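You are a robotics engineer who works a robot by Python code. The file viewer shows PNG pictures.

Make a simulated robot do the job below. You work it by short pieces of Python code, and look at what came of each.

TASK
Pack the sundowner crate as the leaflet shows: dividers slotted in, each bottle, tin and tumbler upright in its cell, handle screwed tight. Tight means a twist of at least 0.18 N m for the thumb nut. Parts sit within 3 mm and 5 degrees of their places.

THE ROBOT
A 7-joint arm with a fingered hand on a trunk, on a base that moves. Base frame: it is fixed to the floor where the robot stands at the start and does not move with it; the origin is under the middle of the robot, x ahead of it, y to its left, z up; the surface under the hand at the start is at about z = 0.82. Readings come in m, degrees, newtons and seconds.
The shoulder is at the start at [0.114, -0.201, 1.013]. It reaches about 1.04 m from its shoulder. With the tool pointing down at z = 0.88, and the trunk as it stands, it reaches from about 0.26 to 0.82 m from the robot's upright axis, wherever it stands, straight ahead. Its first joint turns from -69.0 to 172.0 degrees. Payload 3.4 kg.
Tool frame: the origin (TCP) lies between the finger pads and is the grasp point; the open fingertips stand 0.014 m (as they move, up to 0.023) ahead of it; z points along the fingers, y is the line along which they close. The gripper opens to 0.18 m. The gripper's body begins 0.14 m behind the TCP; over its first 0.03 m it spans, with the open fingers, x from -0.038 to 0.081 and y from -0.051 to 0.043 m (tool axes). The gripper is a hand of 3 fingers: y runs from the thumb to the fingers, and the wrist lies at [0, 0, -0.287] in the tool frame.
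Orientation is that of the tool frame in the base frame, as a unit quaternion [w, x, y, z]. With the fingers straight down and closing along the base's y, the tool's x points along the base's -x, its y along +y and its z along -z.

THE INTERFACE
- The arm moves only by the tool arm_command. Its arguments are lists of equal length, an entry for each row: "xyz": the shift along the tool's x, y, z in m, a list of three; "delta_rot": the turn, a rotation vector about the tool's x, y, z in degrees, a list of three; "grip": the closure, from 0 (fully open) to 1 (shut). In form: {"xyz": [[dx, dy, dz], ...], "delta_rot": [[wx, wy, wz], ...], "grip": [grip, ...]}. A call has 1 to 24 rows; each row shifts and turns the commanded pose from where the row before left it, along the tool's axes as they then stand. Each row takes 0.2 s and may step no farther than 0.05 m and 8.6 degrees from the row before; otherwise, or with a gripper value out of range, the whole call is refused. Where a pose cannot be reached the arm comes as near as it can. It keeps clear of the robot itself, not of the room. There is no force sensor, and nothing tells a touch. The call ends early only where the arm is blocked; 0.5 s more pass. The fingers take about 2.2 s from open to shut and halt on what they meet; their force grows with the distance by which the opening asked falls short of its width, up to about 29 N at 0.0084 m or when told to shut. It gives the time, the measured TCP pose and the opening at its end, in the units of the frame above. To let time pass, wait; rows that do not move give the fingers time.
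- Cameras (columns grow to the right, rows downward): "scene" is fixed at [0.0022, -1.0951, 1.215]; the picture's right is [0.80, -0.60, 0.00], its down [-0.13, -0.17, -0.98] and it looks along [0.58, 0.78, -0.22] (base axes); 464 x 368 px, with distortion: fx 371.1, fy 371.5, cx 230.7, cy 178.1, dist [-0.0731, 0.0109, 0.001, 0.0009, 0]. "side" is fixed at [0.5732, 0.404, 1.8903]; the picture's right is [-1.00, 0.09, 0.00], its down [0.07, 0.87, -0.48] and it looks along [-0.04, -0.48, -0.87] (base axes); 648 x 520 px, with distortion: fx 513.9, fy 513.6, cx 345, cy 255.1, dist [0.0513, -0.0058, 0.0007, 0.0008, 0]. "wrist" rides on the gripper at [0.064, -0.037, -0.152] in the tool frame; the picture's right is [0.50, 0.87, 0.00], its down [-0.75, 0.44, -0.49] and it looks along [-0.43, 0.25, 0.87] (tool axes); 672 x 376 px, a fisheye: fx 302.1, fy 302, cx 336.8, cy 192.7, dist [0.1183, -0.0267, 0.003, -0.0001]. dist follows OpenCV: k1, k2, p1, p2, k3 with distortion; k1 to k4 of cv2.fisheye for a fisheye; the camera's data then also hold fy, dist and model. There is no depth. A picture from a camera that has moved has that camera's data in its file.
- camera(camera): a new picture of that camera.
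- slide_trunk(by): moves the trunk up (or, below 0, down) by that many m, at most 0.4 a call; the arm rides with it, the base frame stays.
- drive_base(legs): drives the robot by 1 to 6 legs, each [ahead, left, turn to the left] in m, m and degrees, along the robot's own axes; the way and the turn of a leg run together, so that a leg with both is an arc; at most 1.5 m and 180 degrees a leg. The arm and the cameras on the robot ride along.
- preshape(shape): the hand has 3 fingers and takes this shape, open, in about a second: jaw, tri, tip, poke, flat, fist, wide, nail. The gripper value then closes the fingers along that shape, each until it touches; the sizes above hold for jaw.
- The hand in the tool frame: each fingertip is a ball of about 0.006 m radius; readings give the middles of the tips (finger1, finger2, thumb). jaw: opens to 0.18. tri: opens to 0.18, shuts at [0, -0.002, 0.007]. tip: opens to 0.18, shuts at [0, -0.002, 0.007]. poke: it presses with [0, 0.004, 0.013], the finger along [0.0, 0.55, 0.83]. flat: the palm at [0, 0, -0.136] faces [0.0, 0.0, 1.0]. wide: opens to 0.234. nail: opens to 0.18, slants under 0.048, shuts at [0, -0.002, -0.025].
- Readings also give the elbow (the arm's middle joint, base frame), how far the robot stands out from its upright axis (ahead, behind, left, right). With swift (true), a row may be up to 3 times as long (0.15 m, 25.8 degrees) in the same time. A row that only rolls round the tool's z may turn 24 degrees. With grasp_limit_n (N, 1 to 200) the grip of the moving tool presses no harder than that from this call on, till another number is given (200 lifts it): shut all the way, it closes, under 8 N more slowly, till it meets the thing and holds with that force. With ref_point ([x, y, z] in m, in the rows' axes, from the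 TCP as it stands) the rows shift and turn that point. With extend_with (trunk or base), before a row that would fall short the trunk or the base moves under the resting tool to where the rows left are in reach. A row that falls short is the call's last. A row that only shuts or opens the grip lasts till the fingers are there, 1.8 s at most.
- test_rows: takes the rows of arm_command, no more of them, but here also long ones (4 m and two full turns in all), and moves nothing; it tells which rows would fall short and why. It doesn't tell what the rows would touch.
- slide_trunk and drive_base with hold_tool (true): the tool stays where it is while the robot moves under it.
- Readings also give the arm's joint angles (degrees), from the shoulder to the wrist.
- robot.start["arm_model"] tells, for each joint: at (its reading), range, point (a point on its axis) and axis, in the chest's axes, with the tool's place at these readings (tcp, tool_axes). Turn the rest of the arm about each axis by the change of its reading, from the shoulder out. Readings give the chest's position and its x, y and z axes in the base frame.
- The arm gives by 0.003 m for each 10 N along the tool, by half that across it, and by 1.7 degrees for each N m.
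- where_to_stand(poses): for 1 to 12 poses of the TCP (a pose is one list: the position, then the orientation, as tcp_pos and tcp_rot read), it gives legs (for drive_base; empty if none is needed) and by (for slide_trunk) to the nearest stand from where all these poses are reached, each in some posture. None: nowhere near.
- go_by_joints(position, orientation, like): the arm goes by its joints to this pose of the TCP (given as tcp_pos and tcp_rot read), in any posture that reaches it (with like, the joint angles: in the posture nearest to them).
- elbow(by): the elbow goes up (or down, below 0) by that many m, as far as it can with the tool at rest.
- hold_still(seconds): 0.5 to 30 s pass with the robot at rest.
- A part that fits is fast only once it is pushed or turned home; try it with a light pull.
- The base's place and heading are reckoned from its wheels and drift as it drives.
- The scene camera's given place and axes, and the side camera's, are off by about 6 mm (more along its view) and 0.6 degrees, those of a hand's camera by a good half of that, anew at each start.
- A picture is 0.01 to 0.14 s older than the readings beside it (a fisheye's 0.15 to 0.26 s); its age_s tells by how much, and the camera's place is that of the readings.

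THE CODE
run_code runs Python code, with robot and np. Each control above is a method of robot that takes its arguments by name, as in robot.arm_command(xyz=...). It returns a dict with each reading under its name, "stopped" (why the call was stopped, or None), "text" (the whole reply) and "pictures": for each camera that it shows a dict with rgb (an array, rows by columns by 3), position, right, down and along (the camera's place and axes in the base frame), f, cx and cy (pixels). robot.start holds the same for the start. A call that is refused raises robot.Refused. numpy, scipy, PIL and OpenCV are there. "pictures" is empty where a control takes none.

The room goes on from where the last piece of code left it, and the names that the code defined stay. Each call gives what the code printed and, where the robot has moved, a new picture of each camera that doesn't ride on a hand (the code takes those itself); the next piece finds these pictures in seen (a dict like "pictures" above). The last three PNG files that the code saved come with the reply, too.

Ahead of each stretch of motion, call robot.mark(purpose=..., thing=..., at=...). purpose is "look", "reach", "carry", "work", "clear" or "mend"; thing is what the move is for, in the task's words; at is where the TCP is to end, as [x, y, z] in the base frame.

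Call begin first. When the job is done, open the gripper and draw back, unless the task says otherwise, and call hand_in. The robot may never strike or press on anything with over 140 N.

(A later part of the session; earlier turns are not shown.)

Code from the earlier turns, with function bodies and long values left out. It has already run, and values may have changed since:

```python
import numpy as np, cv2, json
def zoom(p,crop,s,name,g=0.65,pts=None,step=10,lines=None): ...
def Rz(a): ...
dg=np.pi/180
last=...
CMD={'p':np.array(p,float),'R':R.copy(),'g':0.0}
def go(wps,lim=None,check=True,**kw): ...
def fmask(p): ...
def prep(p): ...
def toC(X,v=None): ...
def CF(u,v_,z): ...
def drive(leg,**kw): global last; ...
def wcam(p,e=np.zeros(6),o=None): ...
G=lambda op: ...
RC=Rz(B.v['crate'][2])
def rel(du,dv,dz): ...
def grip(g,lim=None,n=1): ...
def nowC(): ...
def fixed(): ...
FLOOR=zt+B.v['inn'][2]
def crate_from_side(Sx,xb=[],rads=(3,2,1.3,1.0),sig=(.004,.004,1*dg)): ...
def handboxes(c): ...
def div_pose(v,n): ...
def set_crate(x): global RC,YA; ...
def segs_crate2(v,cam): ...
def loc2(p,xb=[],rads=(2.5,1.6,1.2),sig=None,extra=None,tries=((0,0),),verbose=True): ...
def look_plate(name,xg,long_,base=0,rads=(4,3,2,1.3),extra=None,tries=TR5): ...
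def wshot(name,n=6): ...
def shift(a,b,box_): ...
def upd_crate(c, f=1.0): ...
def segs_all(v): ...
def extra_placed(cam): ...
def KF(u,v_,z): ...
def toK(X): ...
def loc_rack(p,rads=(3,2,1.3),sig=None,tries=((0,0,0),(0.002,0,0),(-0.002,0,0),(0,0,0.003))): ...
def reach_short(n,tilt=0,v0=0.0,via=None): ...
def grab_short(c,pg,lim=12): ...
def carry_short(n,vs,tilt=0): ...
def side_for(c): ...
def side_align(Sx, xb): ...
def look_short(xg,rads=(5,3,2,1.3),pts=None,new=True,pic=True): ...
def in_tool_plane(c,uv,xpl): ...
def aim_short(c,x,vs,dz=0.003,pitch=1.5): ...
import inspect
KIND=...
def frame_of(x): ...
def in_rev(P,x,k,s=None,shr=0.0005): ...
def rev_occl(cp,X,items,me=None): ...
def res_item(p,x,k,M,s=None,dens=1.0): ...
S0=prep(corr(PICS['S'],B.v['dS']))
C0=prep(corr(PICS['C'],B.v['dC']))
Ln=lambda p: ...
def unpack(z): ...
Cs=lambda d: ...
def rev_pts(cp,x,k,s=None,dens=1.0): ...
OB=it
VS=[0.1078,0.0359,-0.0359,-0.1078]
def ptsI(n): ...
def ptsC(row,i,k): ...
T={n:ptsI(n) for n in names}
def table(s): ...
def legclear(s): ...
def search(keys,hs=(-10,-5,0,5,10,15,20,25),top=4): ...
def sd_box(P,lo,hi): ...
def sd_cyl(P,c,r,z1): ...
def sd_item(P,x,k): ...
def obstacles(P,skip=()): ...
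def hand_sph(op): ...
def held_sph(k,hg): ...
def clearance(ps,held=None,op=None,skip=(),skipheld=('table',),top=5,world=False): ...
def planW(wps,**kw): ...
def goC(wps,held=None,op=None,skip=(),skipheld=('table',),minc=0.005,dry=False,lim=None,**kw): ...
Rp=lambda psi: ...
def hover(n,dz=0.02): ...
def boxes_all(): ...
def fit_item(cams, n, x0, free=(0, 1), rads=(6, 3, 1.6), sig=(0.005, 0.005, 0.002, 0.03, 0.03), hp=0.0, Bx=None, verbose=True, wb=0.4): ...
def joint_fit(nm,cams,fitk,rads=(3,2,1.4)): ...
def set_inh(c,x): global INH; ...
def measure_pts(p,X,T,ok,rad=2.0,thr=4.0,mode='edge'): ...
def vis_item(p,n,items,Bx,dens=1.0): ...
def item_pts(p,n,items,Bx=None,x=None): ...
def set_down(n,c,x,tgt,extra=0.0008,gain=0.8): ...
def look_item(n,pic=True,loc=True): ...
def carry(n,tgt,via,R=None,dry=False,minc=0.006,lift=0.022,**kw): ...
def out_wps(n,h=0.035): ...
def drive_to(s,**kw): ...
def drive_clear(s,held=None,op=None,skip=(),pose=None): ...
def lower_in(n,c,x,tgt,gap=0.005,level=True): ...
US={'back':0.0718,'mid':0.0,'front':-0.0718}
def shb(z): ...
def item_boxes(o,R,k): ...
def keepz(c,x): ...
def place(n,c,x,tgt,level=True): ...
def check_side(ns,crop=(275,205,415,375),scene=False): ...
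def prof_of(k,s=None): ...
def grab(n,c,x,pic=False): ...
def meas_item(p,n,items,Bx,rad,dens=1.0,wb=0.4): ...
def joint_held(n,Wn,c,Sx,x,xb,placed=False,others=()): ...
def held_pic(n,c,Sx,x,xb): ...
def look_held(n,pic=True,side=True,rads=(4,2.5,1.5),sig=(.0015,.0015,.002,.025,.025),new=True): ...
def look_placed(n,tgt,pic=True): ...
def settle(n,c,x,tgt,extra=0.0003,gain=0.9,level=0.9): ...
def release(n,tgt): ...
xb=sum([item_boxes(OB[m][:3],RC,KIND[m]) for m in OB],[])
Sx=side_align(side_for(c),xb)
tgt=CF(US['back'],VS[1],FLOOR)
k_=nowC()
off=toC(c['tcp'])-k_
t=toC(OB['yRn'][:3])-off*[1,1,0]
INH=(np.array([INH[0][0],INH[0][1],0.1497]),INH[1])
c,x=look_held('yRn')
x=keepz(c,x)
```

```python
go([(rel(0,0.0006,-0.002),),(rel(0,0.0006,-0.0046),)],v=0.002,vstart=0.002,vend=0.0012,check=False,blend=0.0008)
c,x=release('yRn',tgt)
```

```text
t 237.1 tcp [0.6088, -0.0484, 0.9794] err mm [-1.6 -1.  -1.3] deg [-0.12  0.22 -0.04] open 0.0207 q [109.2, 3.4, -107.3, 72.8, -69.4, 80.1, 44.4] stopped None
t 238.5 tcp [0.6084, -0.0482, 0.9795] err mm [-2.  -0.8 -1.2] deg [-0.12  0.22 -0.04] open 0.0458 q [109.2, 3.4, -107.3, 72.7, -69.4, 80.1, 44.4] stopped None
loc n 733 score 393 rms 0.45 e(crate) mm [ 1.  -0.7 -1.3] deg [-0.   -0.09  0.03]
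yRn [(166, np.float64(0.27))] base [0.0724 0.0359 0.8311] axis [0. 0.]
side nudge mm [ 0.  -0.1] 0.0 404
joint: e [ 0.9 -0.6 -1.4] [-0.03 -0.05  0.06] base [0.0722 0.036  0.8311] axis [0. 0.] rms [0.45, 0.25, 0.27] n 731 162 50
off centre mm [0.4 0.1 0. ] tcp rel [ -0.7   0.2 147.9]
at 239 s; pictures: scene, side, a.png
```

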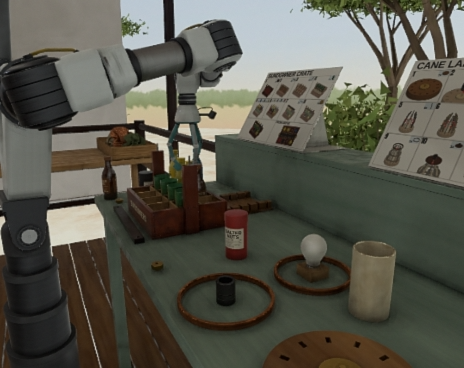

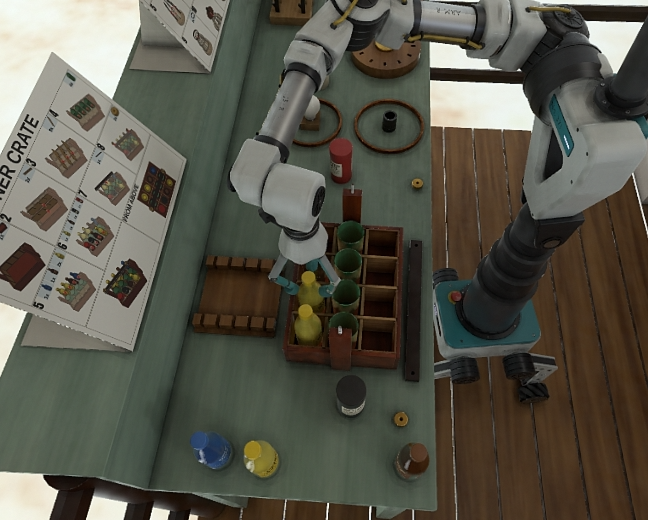

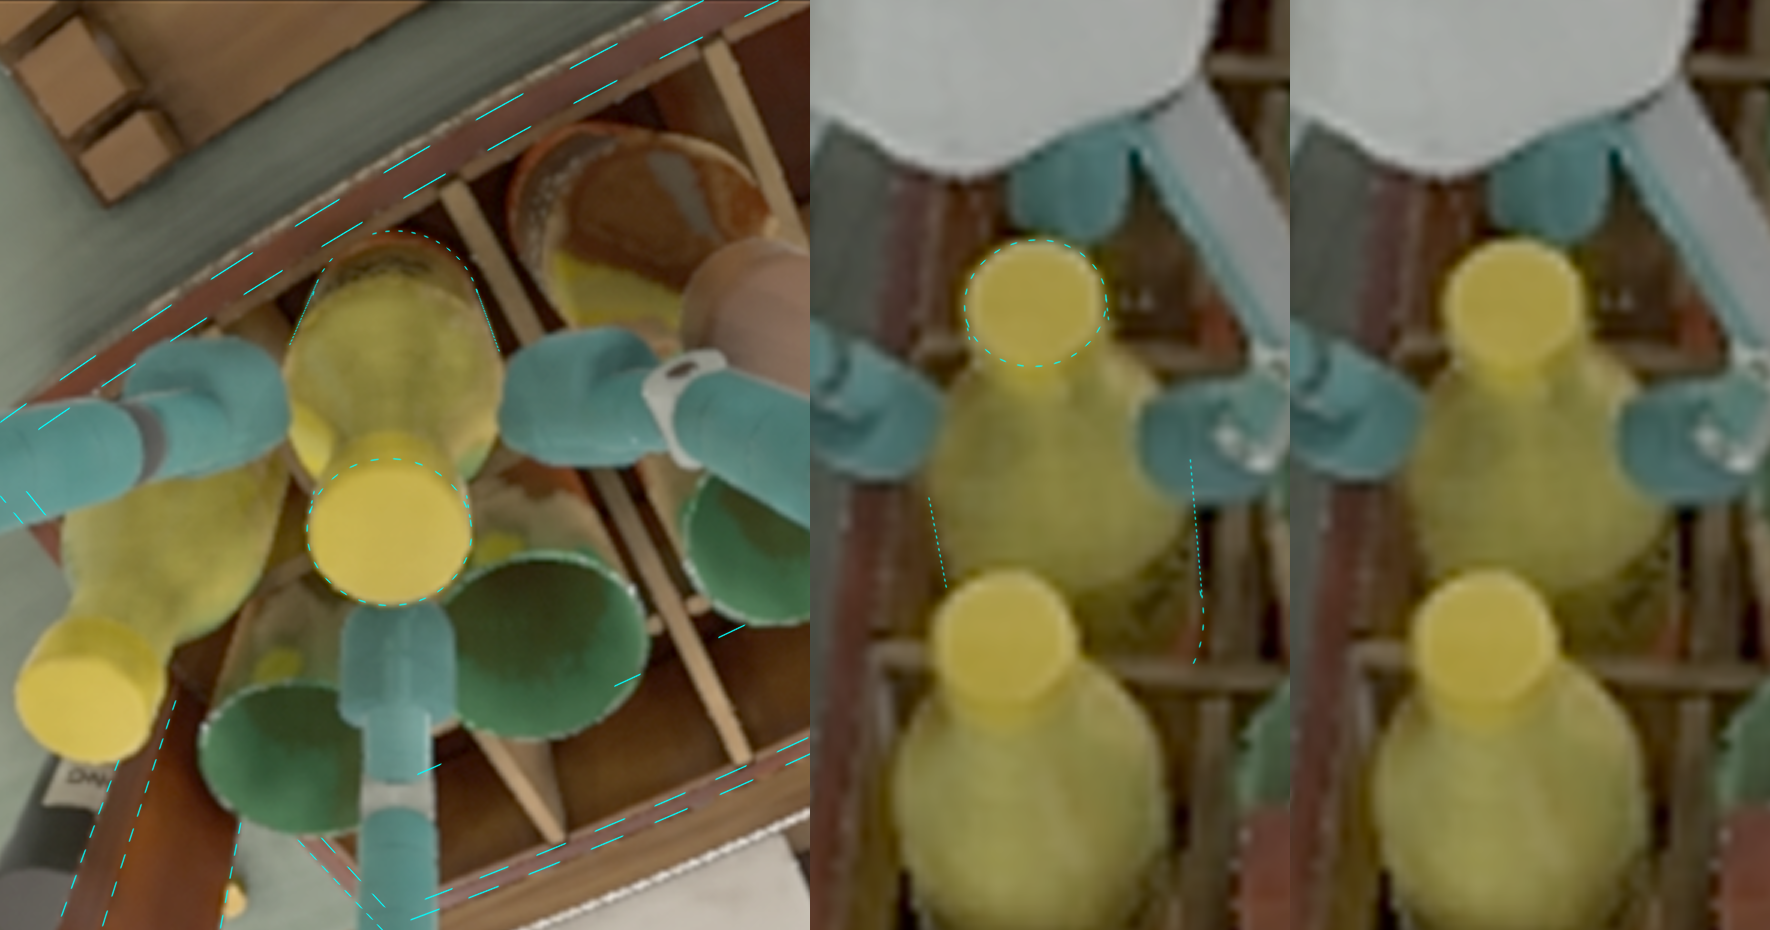

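```python
T['blue']=[np.r_[OB['blue'][:2],0.971],np.r_[OB['blue'][:2],1.02]];T['yL']=[np.r_[OB['yL'][:2],0.971],np.r_[OB['yL'][:2],1.05]];T['brL']=[np.r_[OB['brL'][:2],0.971],np.r_[OB['brL'][:2],1.05]]
for i in(2,3):T['f%d'%i]=[CF(US['front'],VS[i],0.98),CF(US['front'],VS[i],1.072)]
keys=['blue','b3','yL','f3','brL','f2','black','f1']
for o in search(keys,hs=(0,3,6,9)):print(o,{k:table(o[1:4])[k] for k in keys})
for s in[(0.12,0.09,7),(0.115,0.12,5),(0.10,0.15,3),(0.1,0.19,0),(0.09,0.22,0)]:print(s,round(legclear(s),3),toC([s[0],s[1],0]).round(3),{k:table(s)[k] for k in keys})
zoom(S0,(330,400,560,520),5,'a.png',step=20,lines=[[[0.41,0.324,0],[0.47,0.324,0],[0.47,0.38,0],[0.41,0.38,0],[0.41,0.324,0],[0.41,0.324,0.78]]])
zoom(C0,(60,170,200,368),4,'b.png',step=20,lines=[[[0.41,0.324,0],[0.47,0.324,0],[0.47,0.38,0],[0.41,0.38,0],[0.41,0.324,0],[0.41,0.324,0.78]]])
```

```text
(7.729478244713765, np.float64(0.11), np.float64(0.17), 0, np.float64(0.04)) {'blue': 8.0, 'b3': 13.0, 'yL': 25.0, 'f3': 8.0, 'brL': 31.0, 'f2': 14.0, 'black': 31.0, 'f1': 17.0}
(7.620243371784811, np.float64(0.12), np.float64(0.13), 3, np.float64(0.04)) {'blue': 9.0, 'b3': 13.0, 'yL': 25.0, 'f3': 8.0, 'brL': 27.0, 'f2': 12.0, 'black': 32.0, 'f1': 14.0}
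(8.697443803623724, np.float64(0.12), np.float64(0.1), 6, np.float64(0.052)) {'blue': 9.0, 'b3': 12.0, 'yL': 25.0, 'f3': 9.0, 'brL': 26.0, 'f2': 11.0, 'black': 32.0, 'f1': 13.0}
(6.73355054038692, np.float64(0.11), np.float64(0.08), 9, np.float64(0.074)) {'blue': 7.0, 'b3': 12.0, 'yL': 24.0, 'f3': 8.0, 'brL': 27.0, 'f2': 11.0, 'black': 32.0, 'f1': 14.0}
(0.12, 0.09, 7) 0.056 [-0.436  0.095  0.   ] {'blue': 9.0, 'b3': 12.0, 'yL': 25.0, 'f3': 8.0, 'brL': 26.0, 'f2': 10.0, 'black': 32.0, 'f1': 13.0}
(0.115, 0.12, 5) 0.052 [-0.445  0.124  0.   ] {'blue': 11.0, 'b3': 12.0, 'yL': 25.0, 'f3': 6.0, 'brL': 28.0, 'f2': 12.0, 'black': 32.0, 'f1': 14.0}
(0.1, 0.15, 3) 0.059 [-0.465  0.151  0.   ] {'blue': 7.0, 'b3': 12.0, 'yL': 24.0, 'f3': 7.0, 'brL': 31.0, 'f2': 13.0, 'black': 31.0, 'f1': 17.0}
(0.1, 0.19, 0) 0.05 [-0.471  0.191  0.   ] {'blue': 9.0, 'b3': 13.0, 'yL': 25.0, 'f3': 7.0, 'brL': 33.0, 'f2': 13.0, 'black': 31.0, 'f1': 19.0}
(0.09, 0.22, 0) 0.06 [-0.486  0.219  0.   ] {'blue': 8.0, 'b3': 12.0, 'yL': 25.0, 'f3': 3.0, 'brL': 32.0, 'f2': 11.0, 'black': 29.0, 'f1': 18.0}
at 239 s; pictures: a.png, b.png
```

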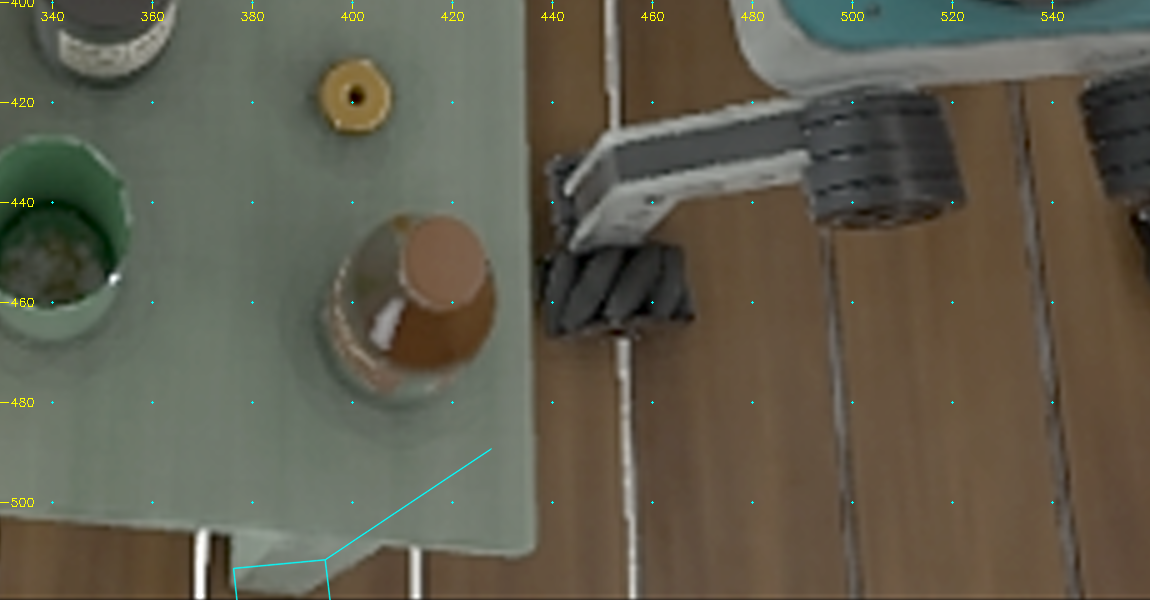

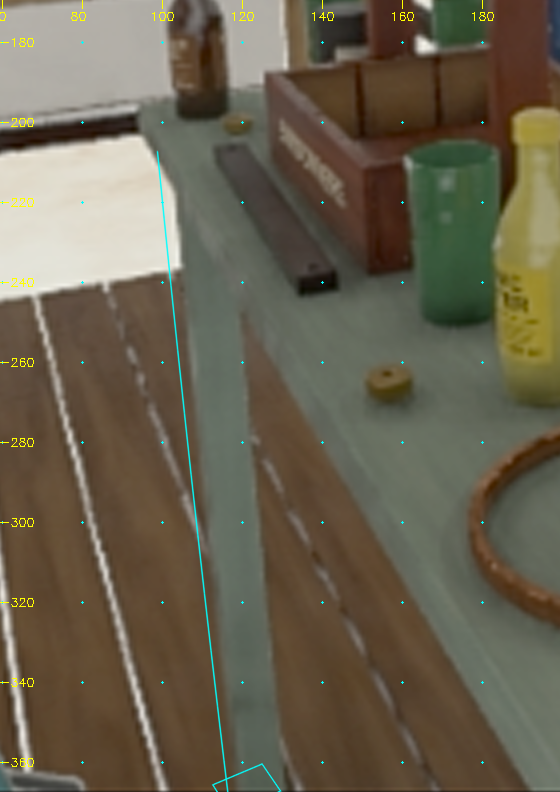

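```python
sL=(0.118,0.095,6)
def pre_pose(s,p,R):
    o=np.array(last['robot x, y, heading']);D=Rz((o[2]-s[2])*dg);return np.r_[o[:2],0]+D@(p-np.r_[s[:2],0]),D@R
def drive_to(s):
    global last
    o=np.array(last['robot x, y, heading']);th=s[2]-o[2];th=th if abs(th)>1 else 0.0;d=Rz(-(o[2]+th/2)*dg)@(np.r_[s[0],s[1],0]-np.r_[o[:2],0]);e0=np.array(last['tcp_pos'])-CMD['p']
    r=drive([d[0],d[1],th]);return r
robot.mark(purpose='reach',thing='bottle',at=[float(a) for a in np.r_[OB['blue'][:2],0.971]])
pp,Rr=pre_pose(sL,hover('blue',0.04),Rp(-150));print(toC(pp))
assert drive_clear(sL,op=0.05,pose=(pp,Rr))>0.02
k_=nowC()
goC([(CF(k_[0]+0.0005,k_[1],k_[2]+0.04),None,None,0.014),(CF(0.1,0.03,1.04),),(pp,Rr,G(0.05))],vstart=0.006,minc=0.003)
drive_to(sL)
```

```text
[ 0.258  -0.0081  1.0387]
after drive [0.222 0.345 1.039]
11 rows; clearance mm: [('hand-blue', 41, 'row10'), ('hand-wall', 47, 'row0'), ('hand-leaflet', 51, 'row0'), ('hand-yL', 62, 'row10'), ('hand-yRf', 136, 'row3')]
10 rows; clearance mm: [('hand-yRn', 7, 'row0'), ('hand-brR', 13, 'row0'), ('hand-tLn', 39, 'row0'), ('hand-yRf', 39, 'row0'), ('hand-wall', 47, 'row9')]
t 241.1 tcp [0.7854, -0.1243, 1.039] err mm [-0.8 -1.7  0.3] deg [ 0.25 -0.05  0.23] open 0.0497 q [105.8, -4.2, -108.1, 27.0, -67.4, 93.0, 14.9] stopped None
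base [0.1122 0.0884 6.1   ]
t 243.6 tcp [0.8061, 0.2278, 1.0368] err mm [ 5.3  1.7 -1.9] deg [-0.19  0.13  0.21] open 0.0497 q [105.8, -4.6, -108.2, 26.5, -67.5, 93.2, 14.8] stopped None
at 244 s; pictures: scene, side
```

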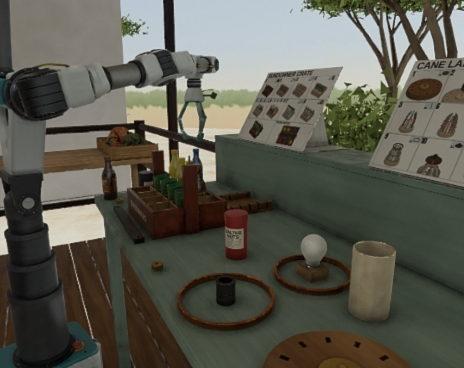

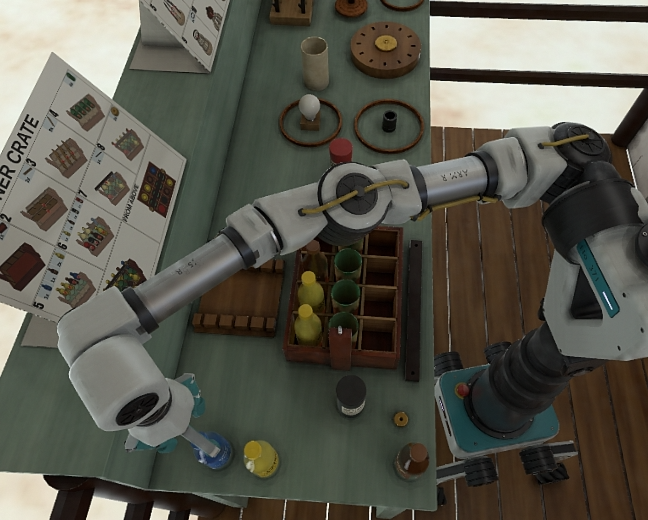

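```python
CMD['p']=CMD['p']+[0.0055,0.003,-0.001]
Wn=wshot('W14');c=prep(wcam(Wn));x=fit_item([c],'blue',OB['blue'],free=(0,1),rads=(10,6,3,1.5),sig=(.008,.008,.0006,1,1),hp=0.1)
d=x[:3]-OB['blue'][:3];print('shift',d*1e3,'tcp rel',(RC.T@(c['tcp']-x[:3])*1e3).round(1))
x2=fit_item([c],'yL',OB['yL']+np.r_[d,0,0],free=(0,1),rads=(6,3,1.5),sig=(.008,.008,.0006,1,1),hp=0.1);print('shift',(x2-OB['yL'])[:3]*1e3)
zoom(c,(60,0,600,376),2.5,'a.png',step=0,lines=item_pts(c,'blue',OB,None,x)+item_pts(c,'yL',OB,None,x2))
```

```text
blue [(92, np.float64(0.24))] base [0.2222 0.345  0.8224] axis [0. 0.]
shift [0.2961 0.0335 0.    ] tcp rel [ -0.9  -3.3 216.1]
yL [(150, np.float64(0.3))] base [0.1308 0.3535 0.8224] axis [0. 0.]
shift [ 0.4872 -0.5932  0.    ]
at 244 s; pictures: a.png
```

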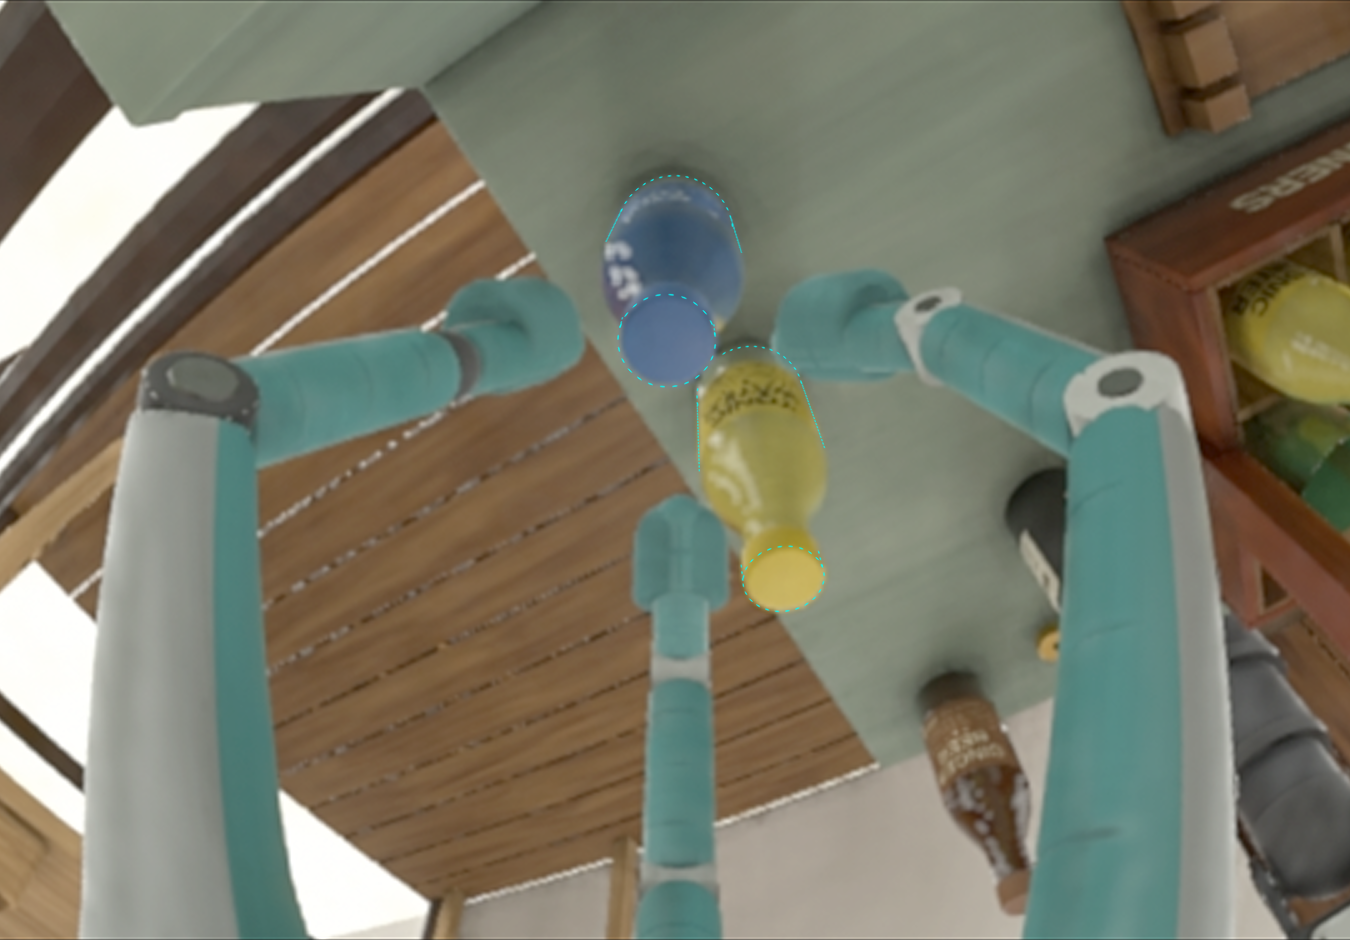

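```python
exec(inspect.getsource(grab).replace('-0.065<d[2]','-0.075<d[2]'))
c,x=grab('blue',c,x)
tgt=CF(US['back'],VS[3],FLOOR);k_=nowC()
carry('blue',tgt,[(CF(k_[0]-0.008,k_[1]-0.03,1.03),None,None,0.025),(CF(0.17,0.17,1.07),),(CF(0.165,-0.07,1.075),),(CF(0.13,-0.112,1.075),None,None,0.03),(CF(0.076,-0.11,1.073),None,None,0.02)])
c,x=look_held('blue')
```

```text
step mm [  0.9   3.3 -65.7]
6 rows; clearance mm: [('hand-yL', 33, 'row5'), ('hand-wall', 53, 'row5'), ('hand-leaflet', 53, 'row5')]
t 246.0 tcp [0.8066, 0.2296, 0.971] err mm [-1.1 -2.6 -1.1] deg [-0.19  0.13  0.21] open 0.0497 q [101.1, -3.7, -109.0, 29.5, -69.3, 87.7, 16.6] stopped None
t 248.1 tcp [0.8066, 0.2302, 0.9714] err mm [-1.1 -2.  -0.7] deg [-0.19  0.13  0.21] open 0.0218 q [101.0, -3.7, -109.0, 29.5, -69.3, 87.7, 16.6] stopped None
tip radii [0.0161 0.0153 0.0161]
blue [(99, np.float64(0.31))] base [0.2215 0.343  0.8213] axis [ 0.04 -0.1 ]
in hand [  0.2  -0.7 149.6]
21 rows; clearance mm: [('load-crate', 11, 'row20'), ('load-tRf', 15, 'row20'), ('load-brR', 18, 'row20'), ('load-yL', 36, 'row3'), ('load-post', 37, 'row20')]
t 252.9 tcp [0.5854, -0.1927, 1.0606] err mm [-0.9 -1.8  1.3] deg [-0.16 -0.03  0.21] open 0.0211 q [123.1, 71.0, -106.8, 107.3, -77.7, 98.6, 21.0] stopped None
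loc n 389 score 256 rms 0.36 e(crate) mm [ 1.5  1.8 -1.6] deg [0.02 0.56 0.08]
blue [(72, np.float64(0.27))] base [ 0.0702 -0.1044  0.909 ] axis [ 1.17 -1.15]
side nudge mm [ 0.  -0.1] 0.01 471
joint: e [0.1 1.6 0.2] [0.04 0.04 0.03] base [ 0.0711 -0.1061  0.9104] axis [ 0.65 -0.93] rms [0.38, 0.19, 0.41] n 385 70 59
tcp [ 0.0712 -0.1074  1.0603] in hand [ -1.3  -1.  149.8] was [  0.2  -0.7 149.6] height if free 0.0
at 253 s; pictures: scene, side, a.png
```

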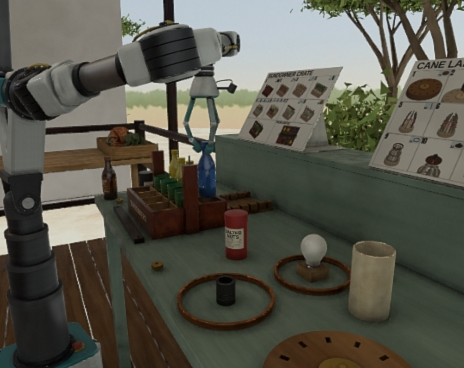

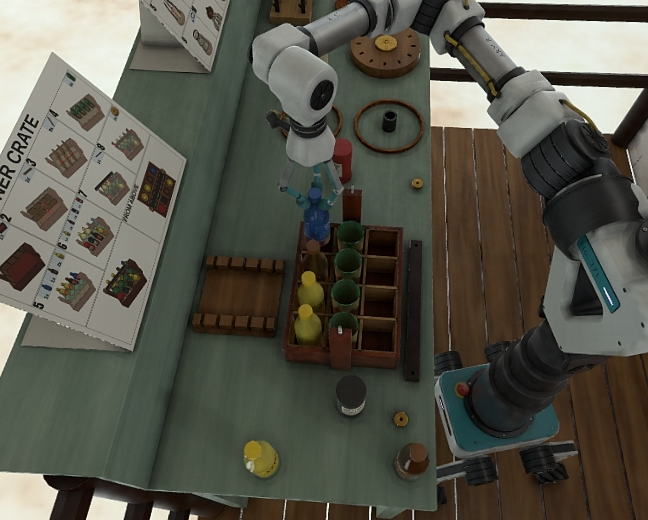

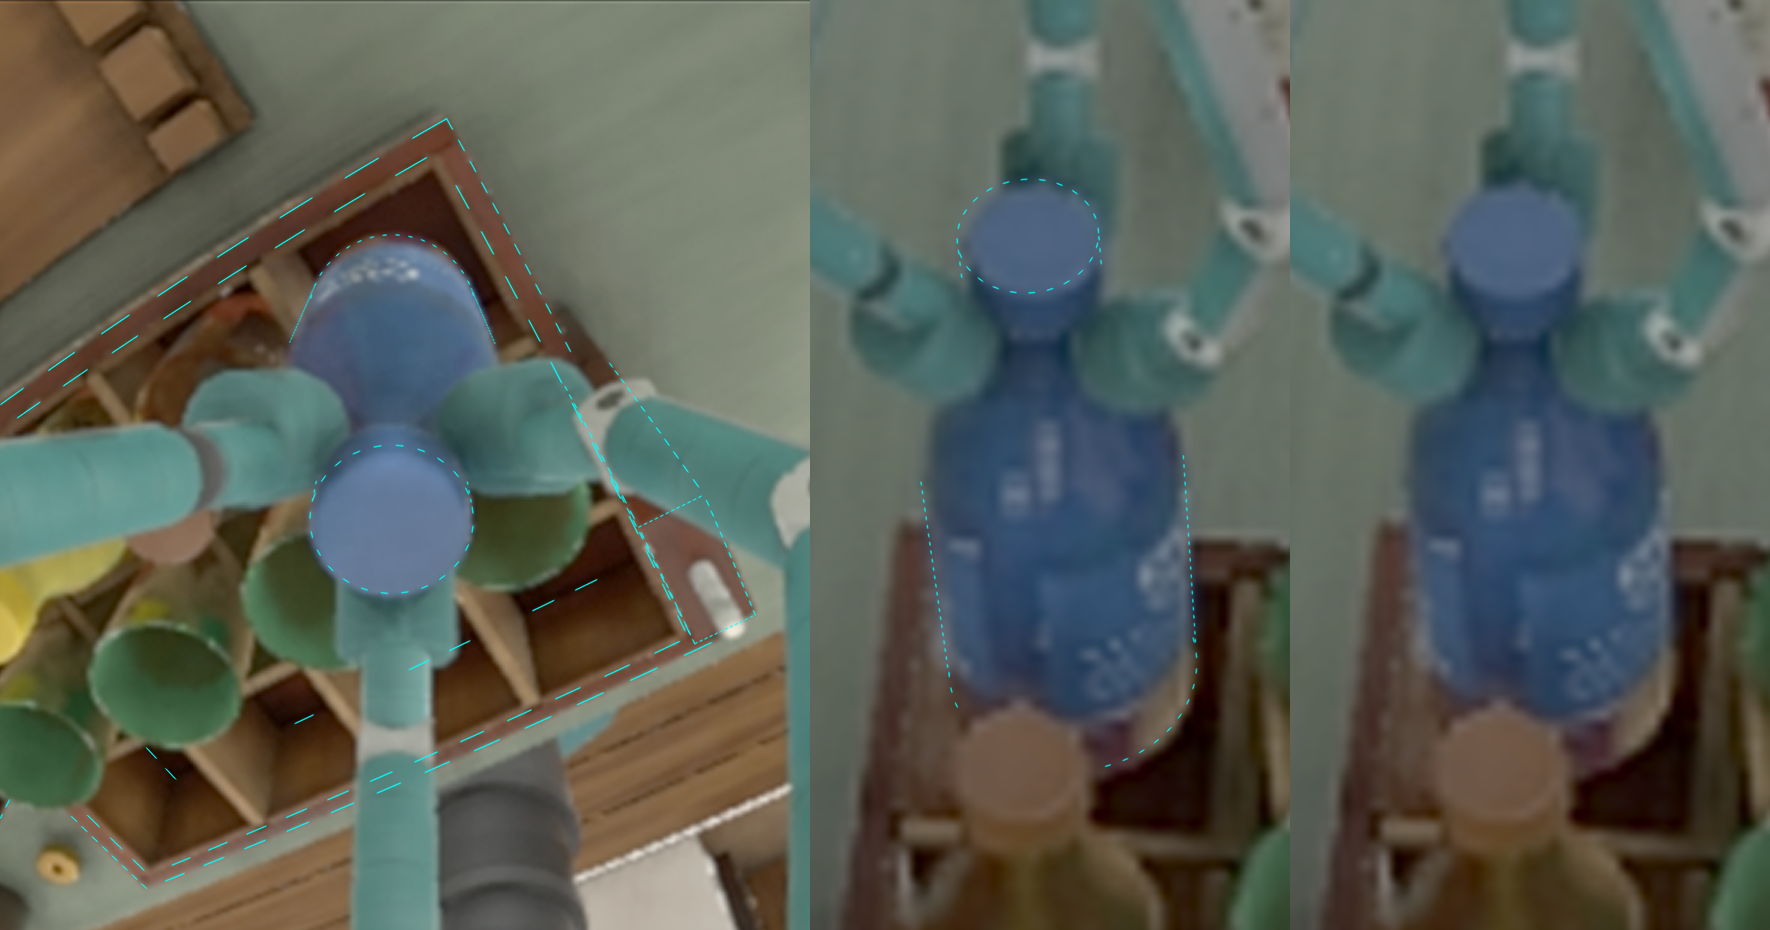

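```python
exec(inspect.getsource(fmask).replace('(b>0.85*g)','(b>0.85*g)&(b<1.17*g)'))
c,x=look_held('blue',new=False,pic=False) if False else (c,x)
def place2(n,c,x,tgt):
    lower_in(n,c,keepz(c,x),tgt,gap=0.0055);c,x=look_held(n,pic=False);x=keepz(c,x);d=RC.T@(tgt-x[:3]);print('to go mm',(d*1e3).round(1))
    assert np.hypot(*d[:2])<0.0035 and -0.009<d[2]<-0.001
    settle(n,c,x,tgt);c,x=look_held(n);print('to go mm',(RC.T@(tgt-x[:3])*1e3).round(1));return c,x
c,x=place2('blue',c,x,tgt)
```

```text
6 rows; clearance mm: [('hand-brR', 44, 'row5'), ('hand-tRf', 44, 'row5'), ('hand-post', 45, 'row5')]
t 255.4 tcp [0.5879, -0.1958, 0.9867] err mm [ 1.2 -3.1  1.5] deg [-0.19  0.13  0.21] open 0.0211 q [119.9, 72.6, -112.8, 109.8, -82.1, 90.4, 20.9] stopped None
loc n 429 score 275 rms 0.36 e(crate) mm [-2.5  3.1 -2.2] deg [-0.02  0.01  0.01]
blue [(134, np.float64(0.19))] base [ 0.0725 -0.1088  0.8363] axis [ 0.08 -0.35]
side nudge mm [-0.  -0.1] 0.0 463
joint: e [-2.4  3.  -1.9] [-0.02  0.02 -0.02] base [ 0.0725 -0.1088  0.8365] axis [-0.13 -0.36] rms [0.36, 0.21, 0.23] n 431 133 36
tcp [ 0.0715 -0.1094  0.9861] in hand [ -0.2  -1.2 149.7] was [ -1.3  -1.  149.6] height if free -0.4
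to go mm [-0.7  1.  -5.5]
t 256.4 tcp [0.5866, -0.1935, 0.9815] err mm [ 0.3 -1.7  2. ] deg [-0.16 -0.03  0.21] open 0.0211 q [119.3, 72.5, -112.9, 110.1, -82.5, 89.7, 21.2] stopped None
loc n 391 score 219 rms 0.44 e(crate) mm [-2.2  1.8 -0.8] deg [ 0.09 -0.06 -0.08]
blue [(128, np.float64(0.21))] base [ 0.073  -0.1071  0.8321] axis [-0.17 -0.44]
side nudge mm [-0.  -0.1] 0.0 457
joint: e [-2.3  1.8 -0.8] [ 0.06  0.02 -0.08] base [ 0.0726 -0.1071  0.8318] axis [-0.28 -0.38] rms [0.41, 0.28, 0.28] n 386 130 32
tcp [ 0.0714 -0.1079  0.9816] in hand [ -0.1  -1.3 149.8] was [ -0.2  -1.2 149.6] height if free -0.1
to go mm [-0.8 -0.7 -0.8]
at 256 s; pictures: scene, side, a.png
```

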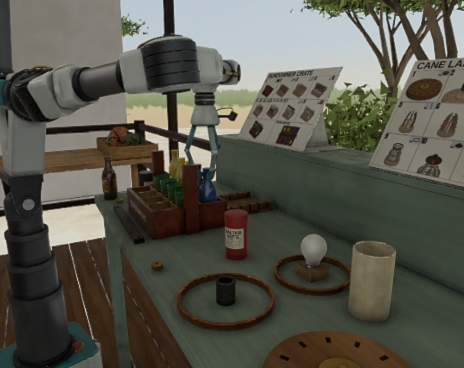

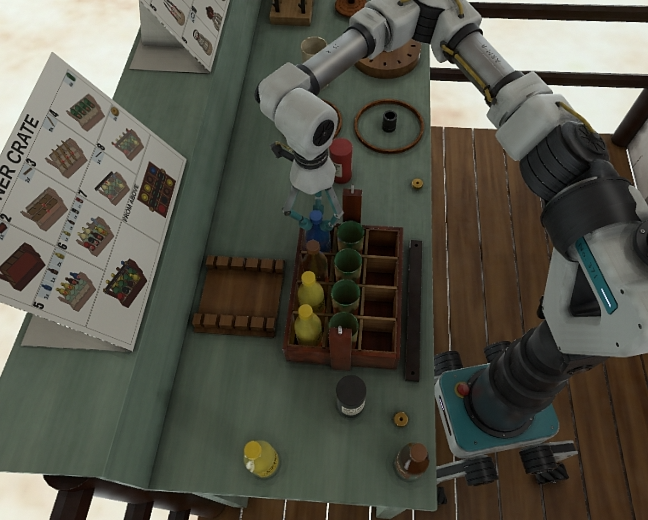

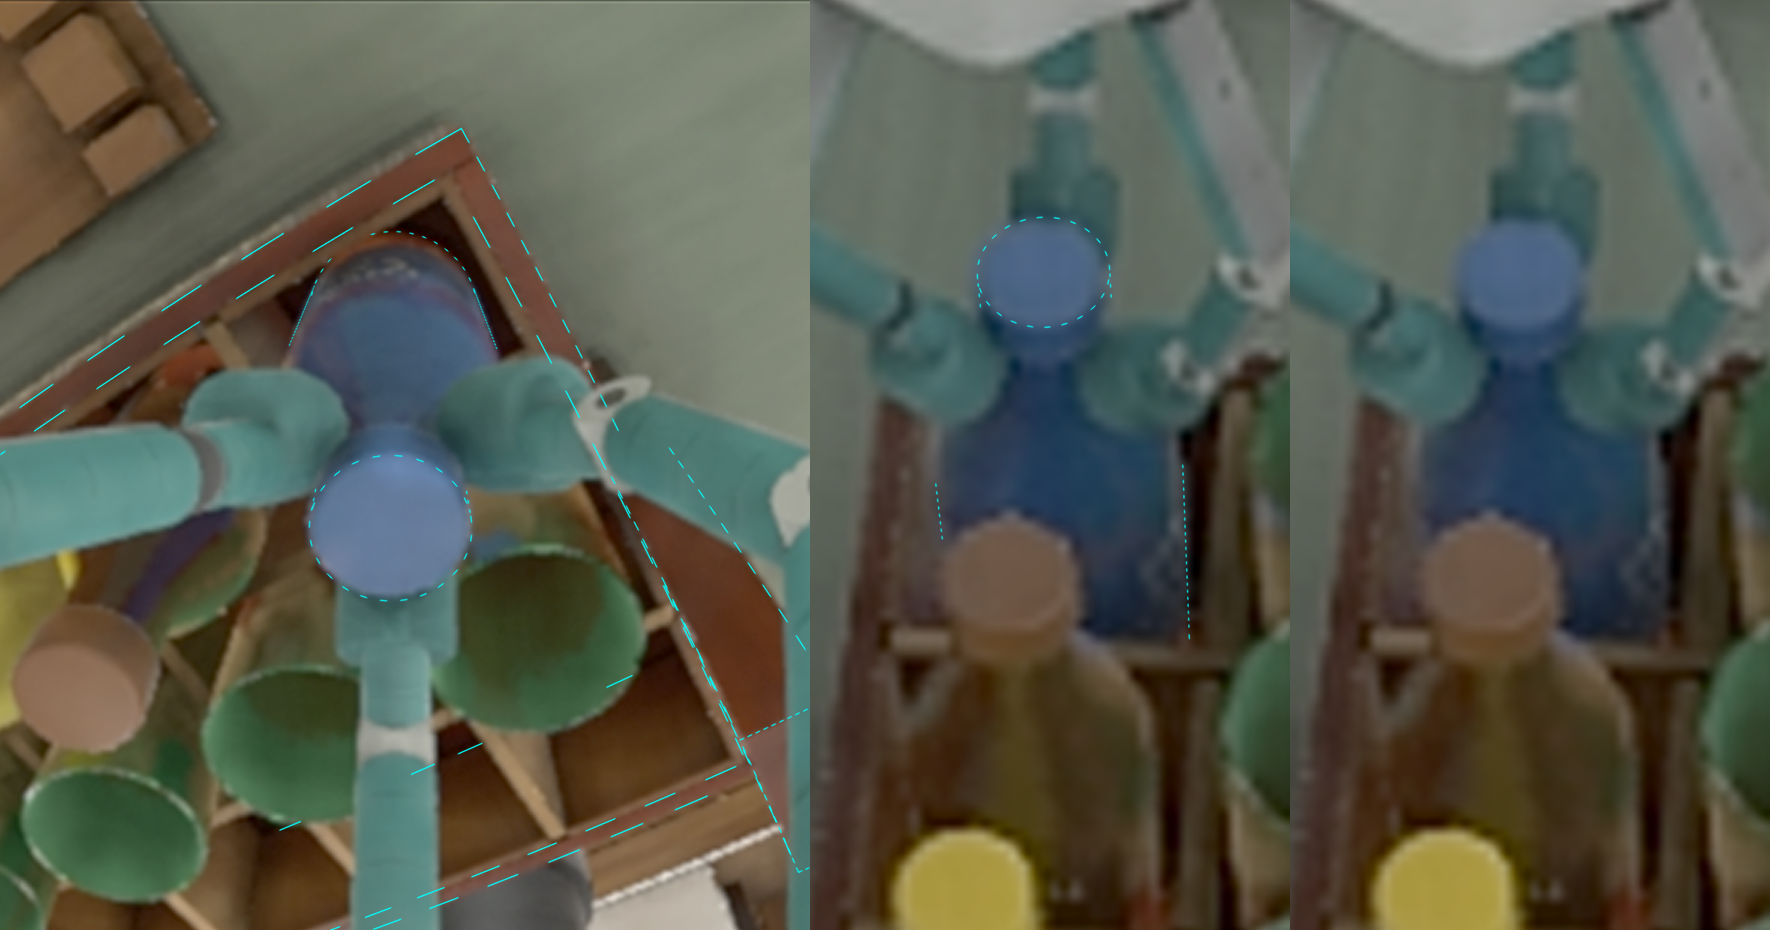

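```python
c,x=release('blue',tgt)
assert np.hypot(*(x[:2]-tgt[:2]))<0.0022
ETYP=np.array([-0.001,0.0012,0.0])
robot.mark(purpose='reach',thing='bottle',at=[float(a) for a in np.r_[OB['yL'][:2],0.971]])
k_=nowC()
goC([(CF(k_[0]+0.0005,k_[1],k_[2]+0.04),None,None,0.014),(CF(0.085,-0.08,1.045),None,None,0.03),(CF(0.125,0.15,1.055),Rp(-150),G(0.05)),(hover('yL',0.045),),(hover('yL'),None,None,0.012)],vstart=0.006,minc=0.003)
c,x=look_item('yL',loc=False)
```

```text
t 257.5 tcp [0.5865, -0.1935, 0.9812] err mm [ 0.2 -1.7  1.7] deg [-0.19  0.13  0.21] open 0.0453 q [119.2, 72.5, -112.9, 110.0, -82.5, 89.7, 21.1] stopped None
loc n 431 score 243 rms 0.44 e(crate) mm [-2.   2.5 -1.7] deg [-0.18  0.02 -0.13]
blue [(157, np.float64(0.22))] base [ 0.0729 -0.1065  0.8311] axis [0. 0.]
side nudge mm [-0.  -0.1] 0.0 445
joint: e [-2.4  2.4 -1.9] [-0.1   0.   -0.13] base [ 0.0721 -0.1064  0.8311] axis [0. 0.] rms [0.44, 0.28, 0.24] n 428 162 51
off centre mm [0.3 1.4 0. ] tcp rel [ -1.   -0.8 149.2]
19 rows; clearance mm: [('hand-blue', 7, 'row0'), ('hand-yL', 25, 'row18'), ('hand-brR', 37, 'row4'), ('hand-tRf', 37, 'row0'), ('hand-yRn', 41, 'row6')]
t 262.0 tcp [0.7177, 0.2538, 1.0191] err mm [-0.7 -1.6  0.4] deg [-0.19  0.13  0.31] open 0.0494 q [108.4, 2.8, -106.1, 54.8, -68.8, 87.0, 34.4] stopped None
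yL [(179, np.float64(0.32))] base [0.1299 0.3521 0.8193] axis [0. 0.]
shift from earlier estimate mm [-0.3 -1.9 -3.1] tcp rel mm [ -0.5   1.1 199.4]
at 262 s; pictures: scene, side, a.png
```

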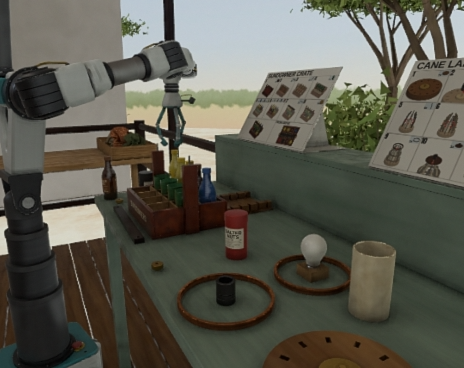

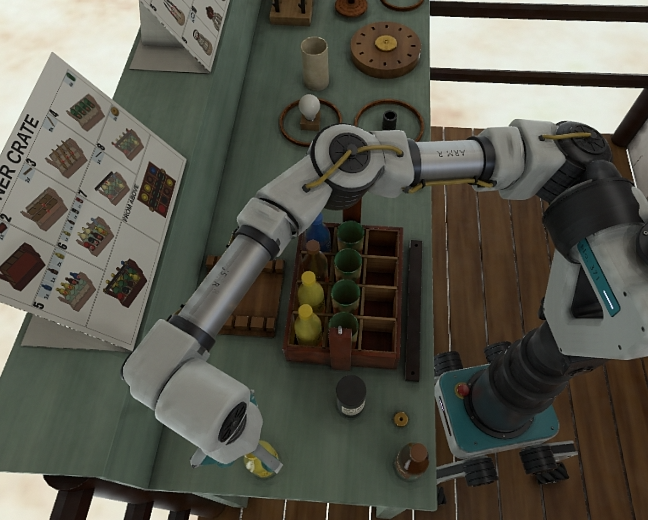

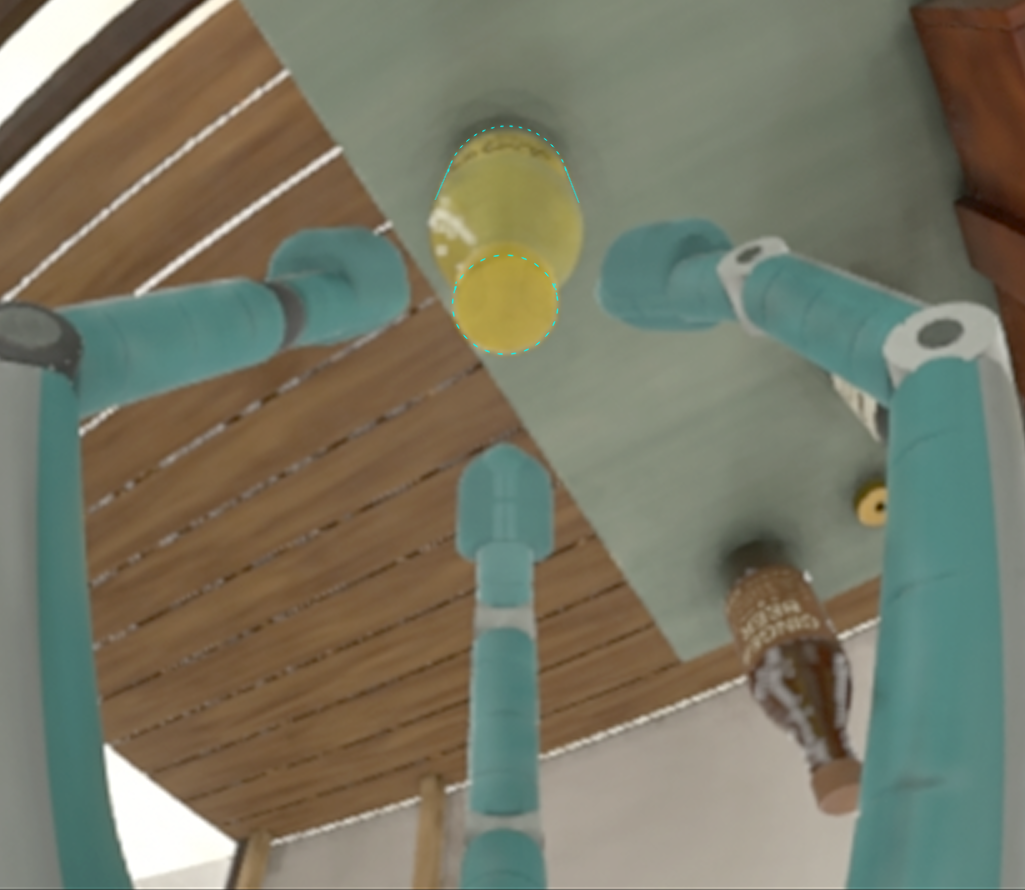

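```python
exec(inspect.getsource(look_item).replace('free=(0,1,2)','free=(0,1)')) if False else None
x=fit_item([c],'yL',OB['yL'],free=(0,1),sig=(.004,.004,.0006,1,1),hp=0.1)
c,x=grab('yL',c,x)
tgt=CF(US['front'],VS[3],FLOOR);k_=nowC()
carry('yL',tgt,[(CF(k_[0]-0.02,k_[1]-0.012,1.09),None,None,0.028),(CF(-0.085,0.225,1.103),),(CF(-0.09,0.05,1.088),),(CF(-0.076,-0.102,1.073),None,None,0.025)])
c,x=look_held('yL')
```

```text
yL [(172, np.float64(0.52))] base [0.1304 0.3518 0.8224] axis [0. 0.]
step mm [  1.   -1.4 -47.3]
4 rows; clearance mm: [('hand-leaflet', 131, 'row3'), ('hand-table', 136, 'row3'), ('hand-wall', 143, 'row3')]
t 263.6 tcp [0.7201, 0.2538, 0.9715] err mm [ 0.9 -0.1  0.1] deg [-0.19  0.13  0.31] open 0.0494 q [104.9, 3.2, -107.5, 56.0, -70.9, 83.3, 35.1] stopped None
t 265.3 tcp [0.72, 0.2537, 0.971] err mm [ 0.8 -0.2 -0.4] deg [-0.19  0.13  0.31] open 0.023 q [104.8, 3.2, -107.5, 56.1, -70.9, 83.3, 35.1] stopped None
tip radii [0.0133 0.0163 0.0159]
yL [(141, np.float64(0.37))] base [0.1302 0.3527 0.8208] axis [ 0.39 -0.1 ]
in hand [ -1.4   0.7 149.4]
24 rows; clearance mm: [('load-crate', 11, 'row23'), ('load-tRf', 15, 'row23'), ('load-black', 16, 'row8'), ('load-tRn', 25, 'row19'), ('load-tLn', 32, 'row16')]
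t 270.7 tcp [0.4447, -0.1709, 1.0601] err mm [ 0.1 -3.2  1. ] deg [-0.19  0.13  0.31] open 0.0214 q [124.1, 81.2, -99.3, 131.5, -72.3, 103.1, 37.1] stopped None
loc n 413 score 256 rms 0.39 e(crate) mm [-1.2  1.1 -1.6] deg [ 0.73 -0.1   0.03]
yL [(133, np.float64(0.18))] base [-0.0719 -0.102   0.9093] axis [-0.35 -2.38]
side nudge mm [-0.  -0.2] 0.01 430
joint: e [-1.4  2.9  0.1] [ 0.11 -0.04 -0.04] base [-0.0729 -0.1015  0.9107] axis [-0.13 -1.84] rms [0.42, 0.32, 0.23] n 412 134 60
tcp [-0.0734 -0.1067  1.0604] in hand [ -4.2  -3.1 149.7] was [ -1.4   0.7 149.4] height if free -0.2
at 271 s; pictures: scene, side, a.png
```

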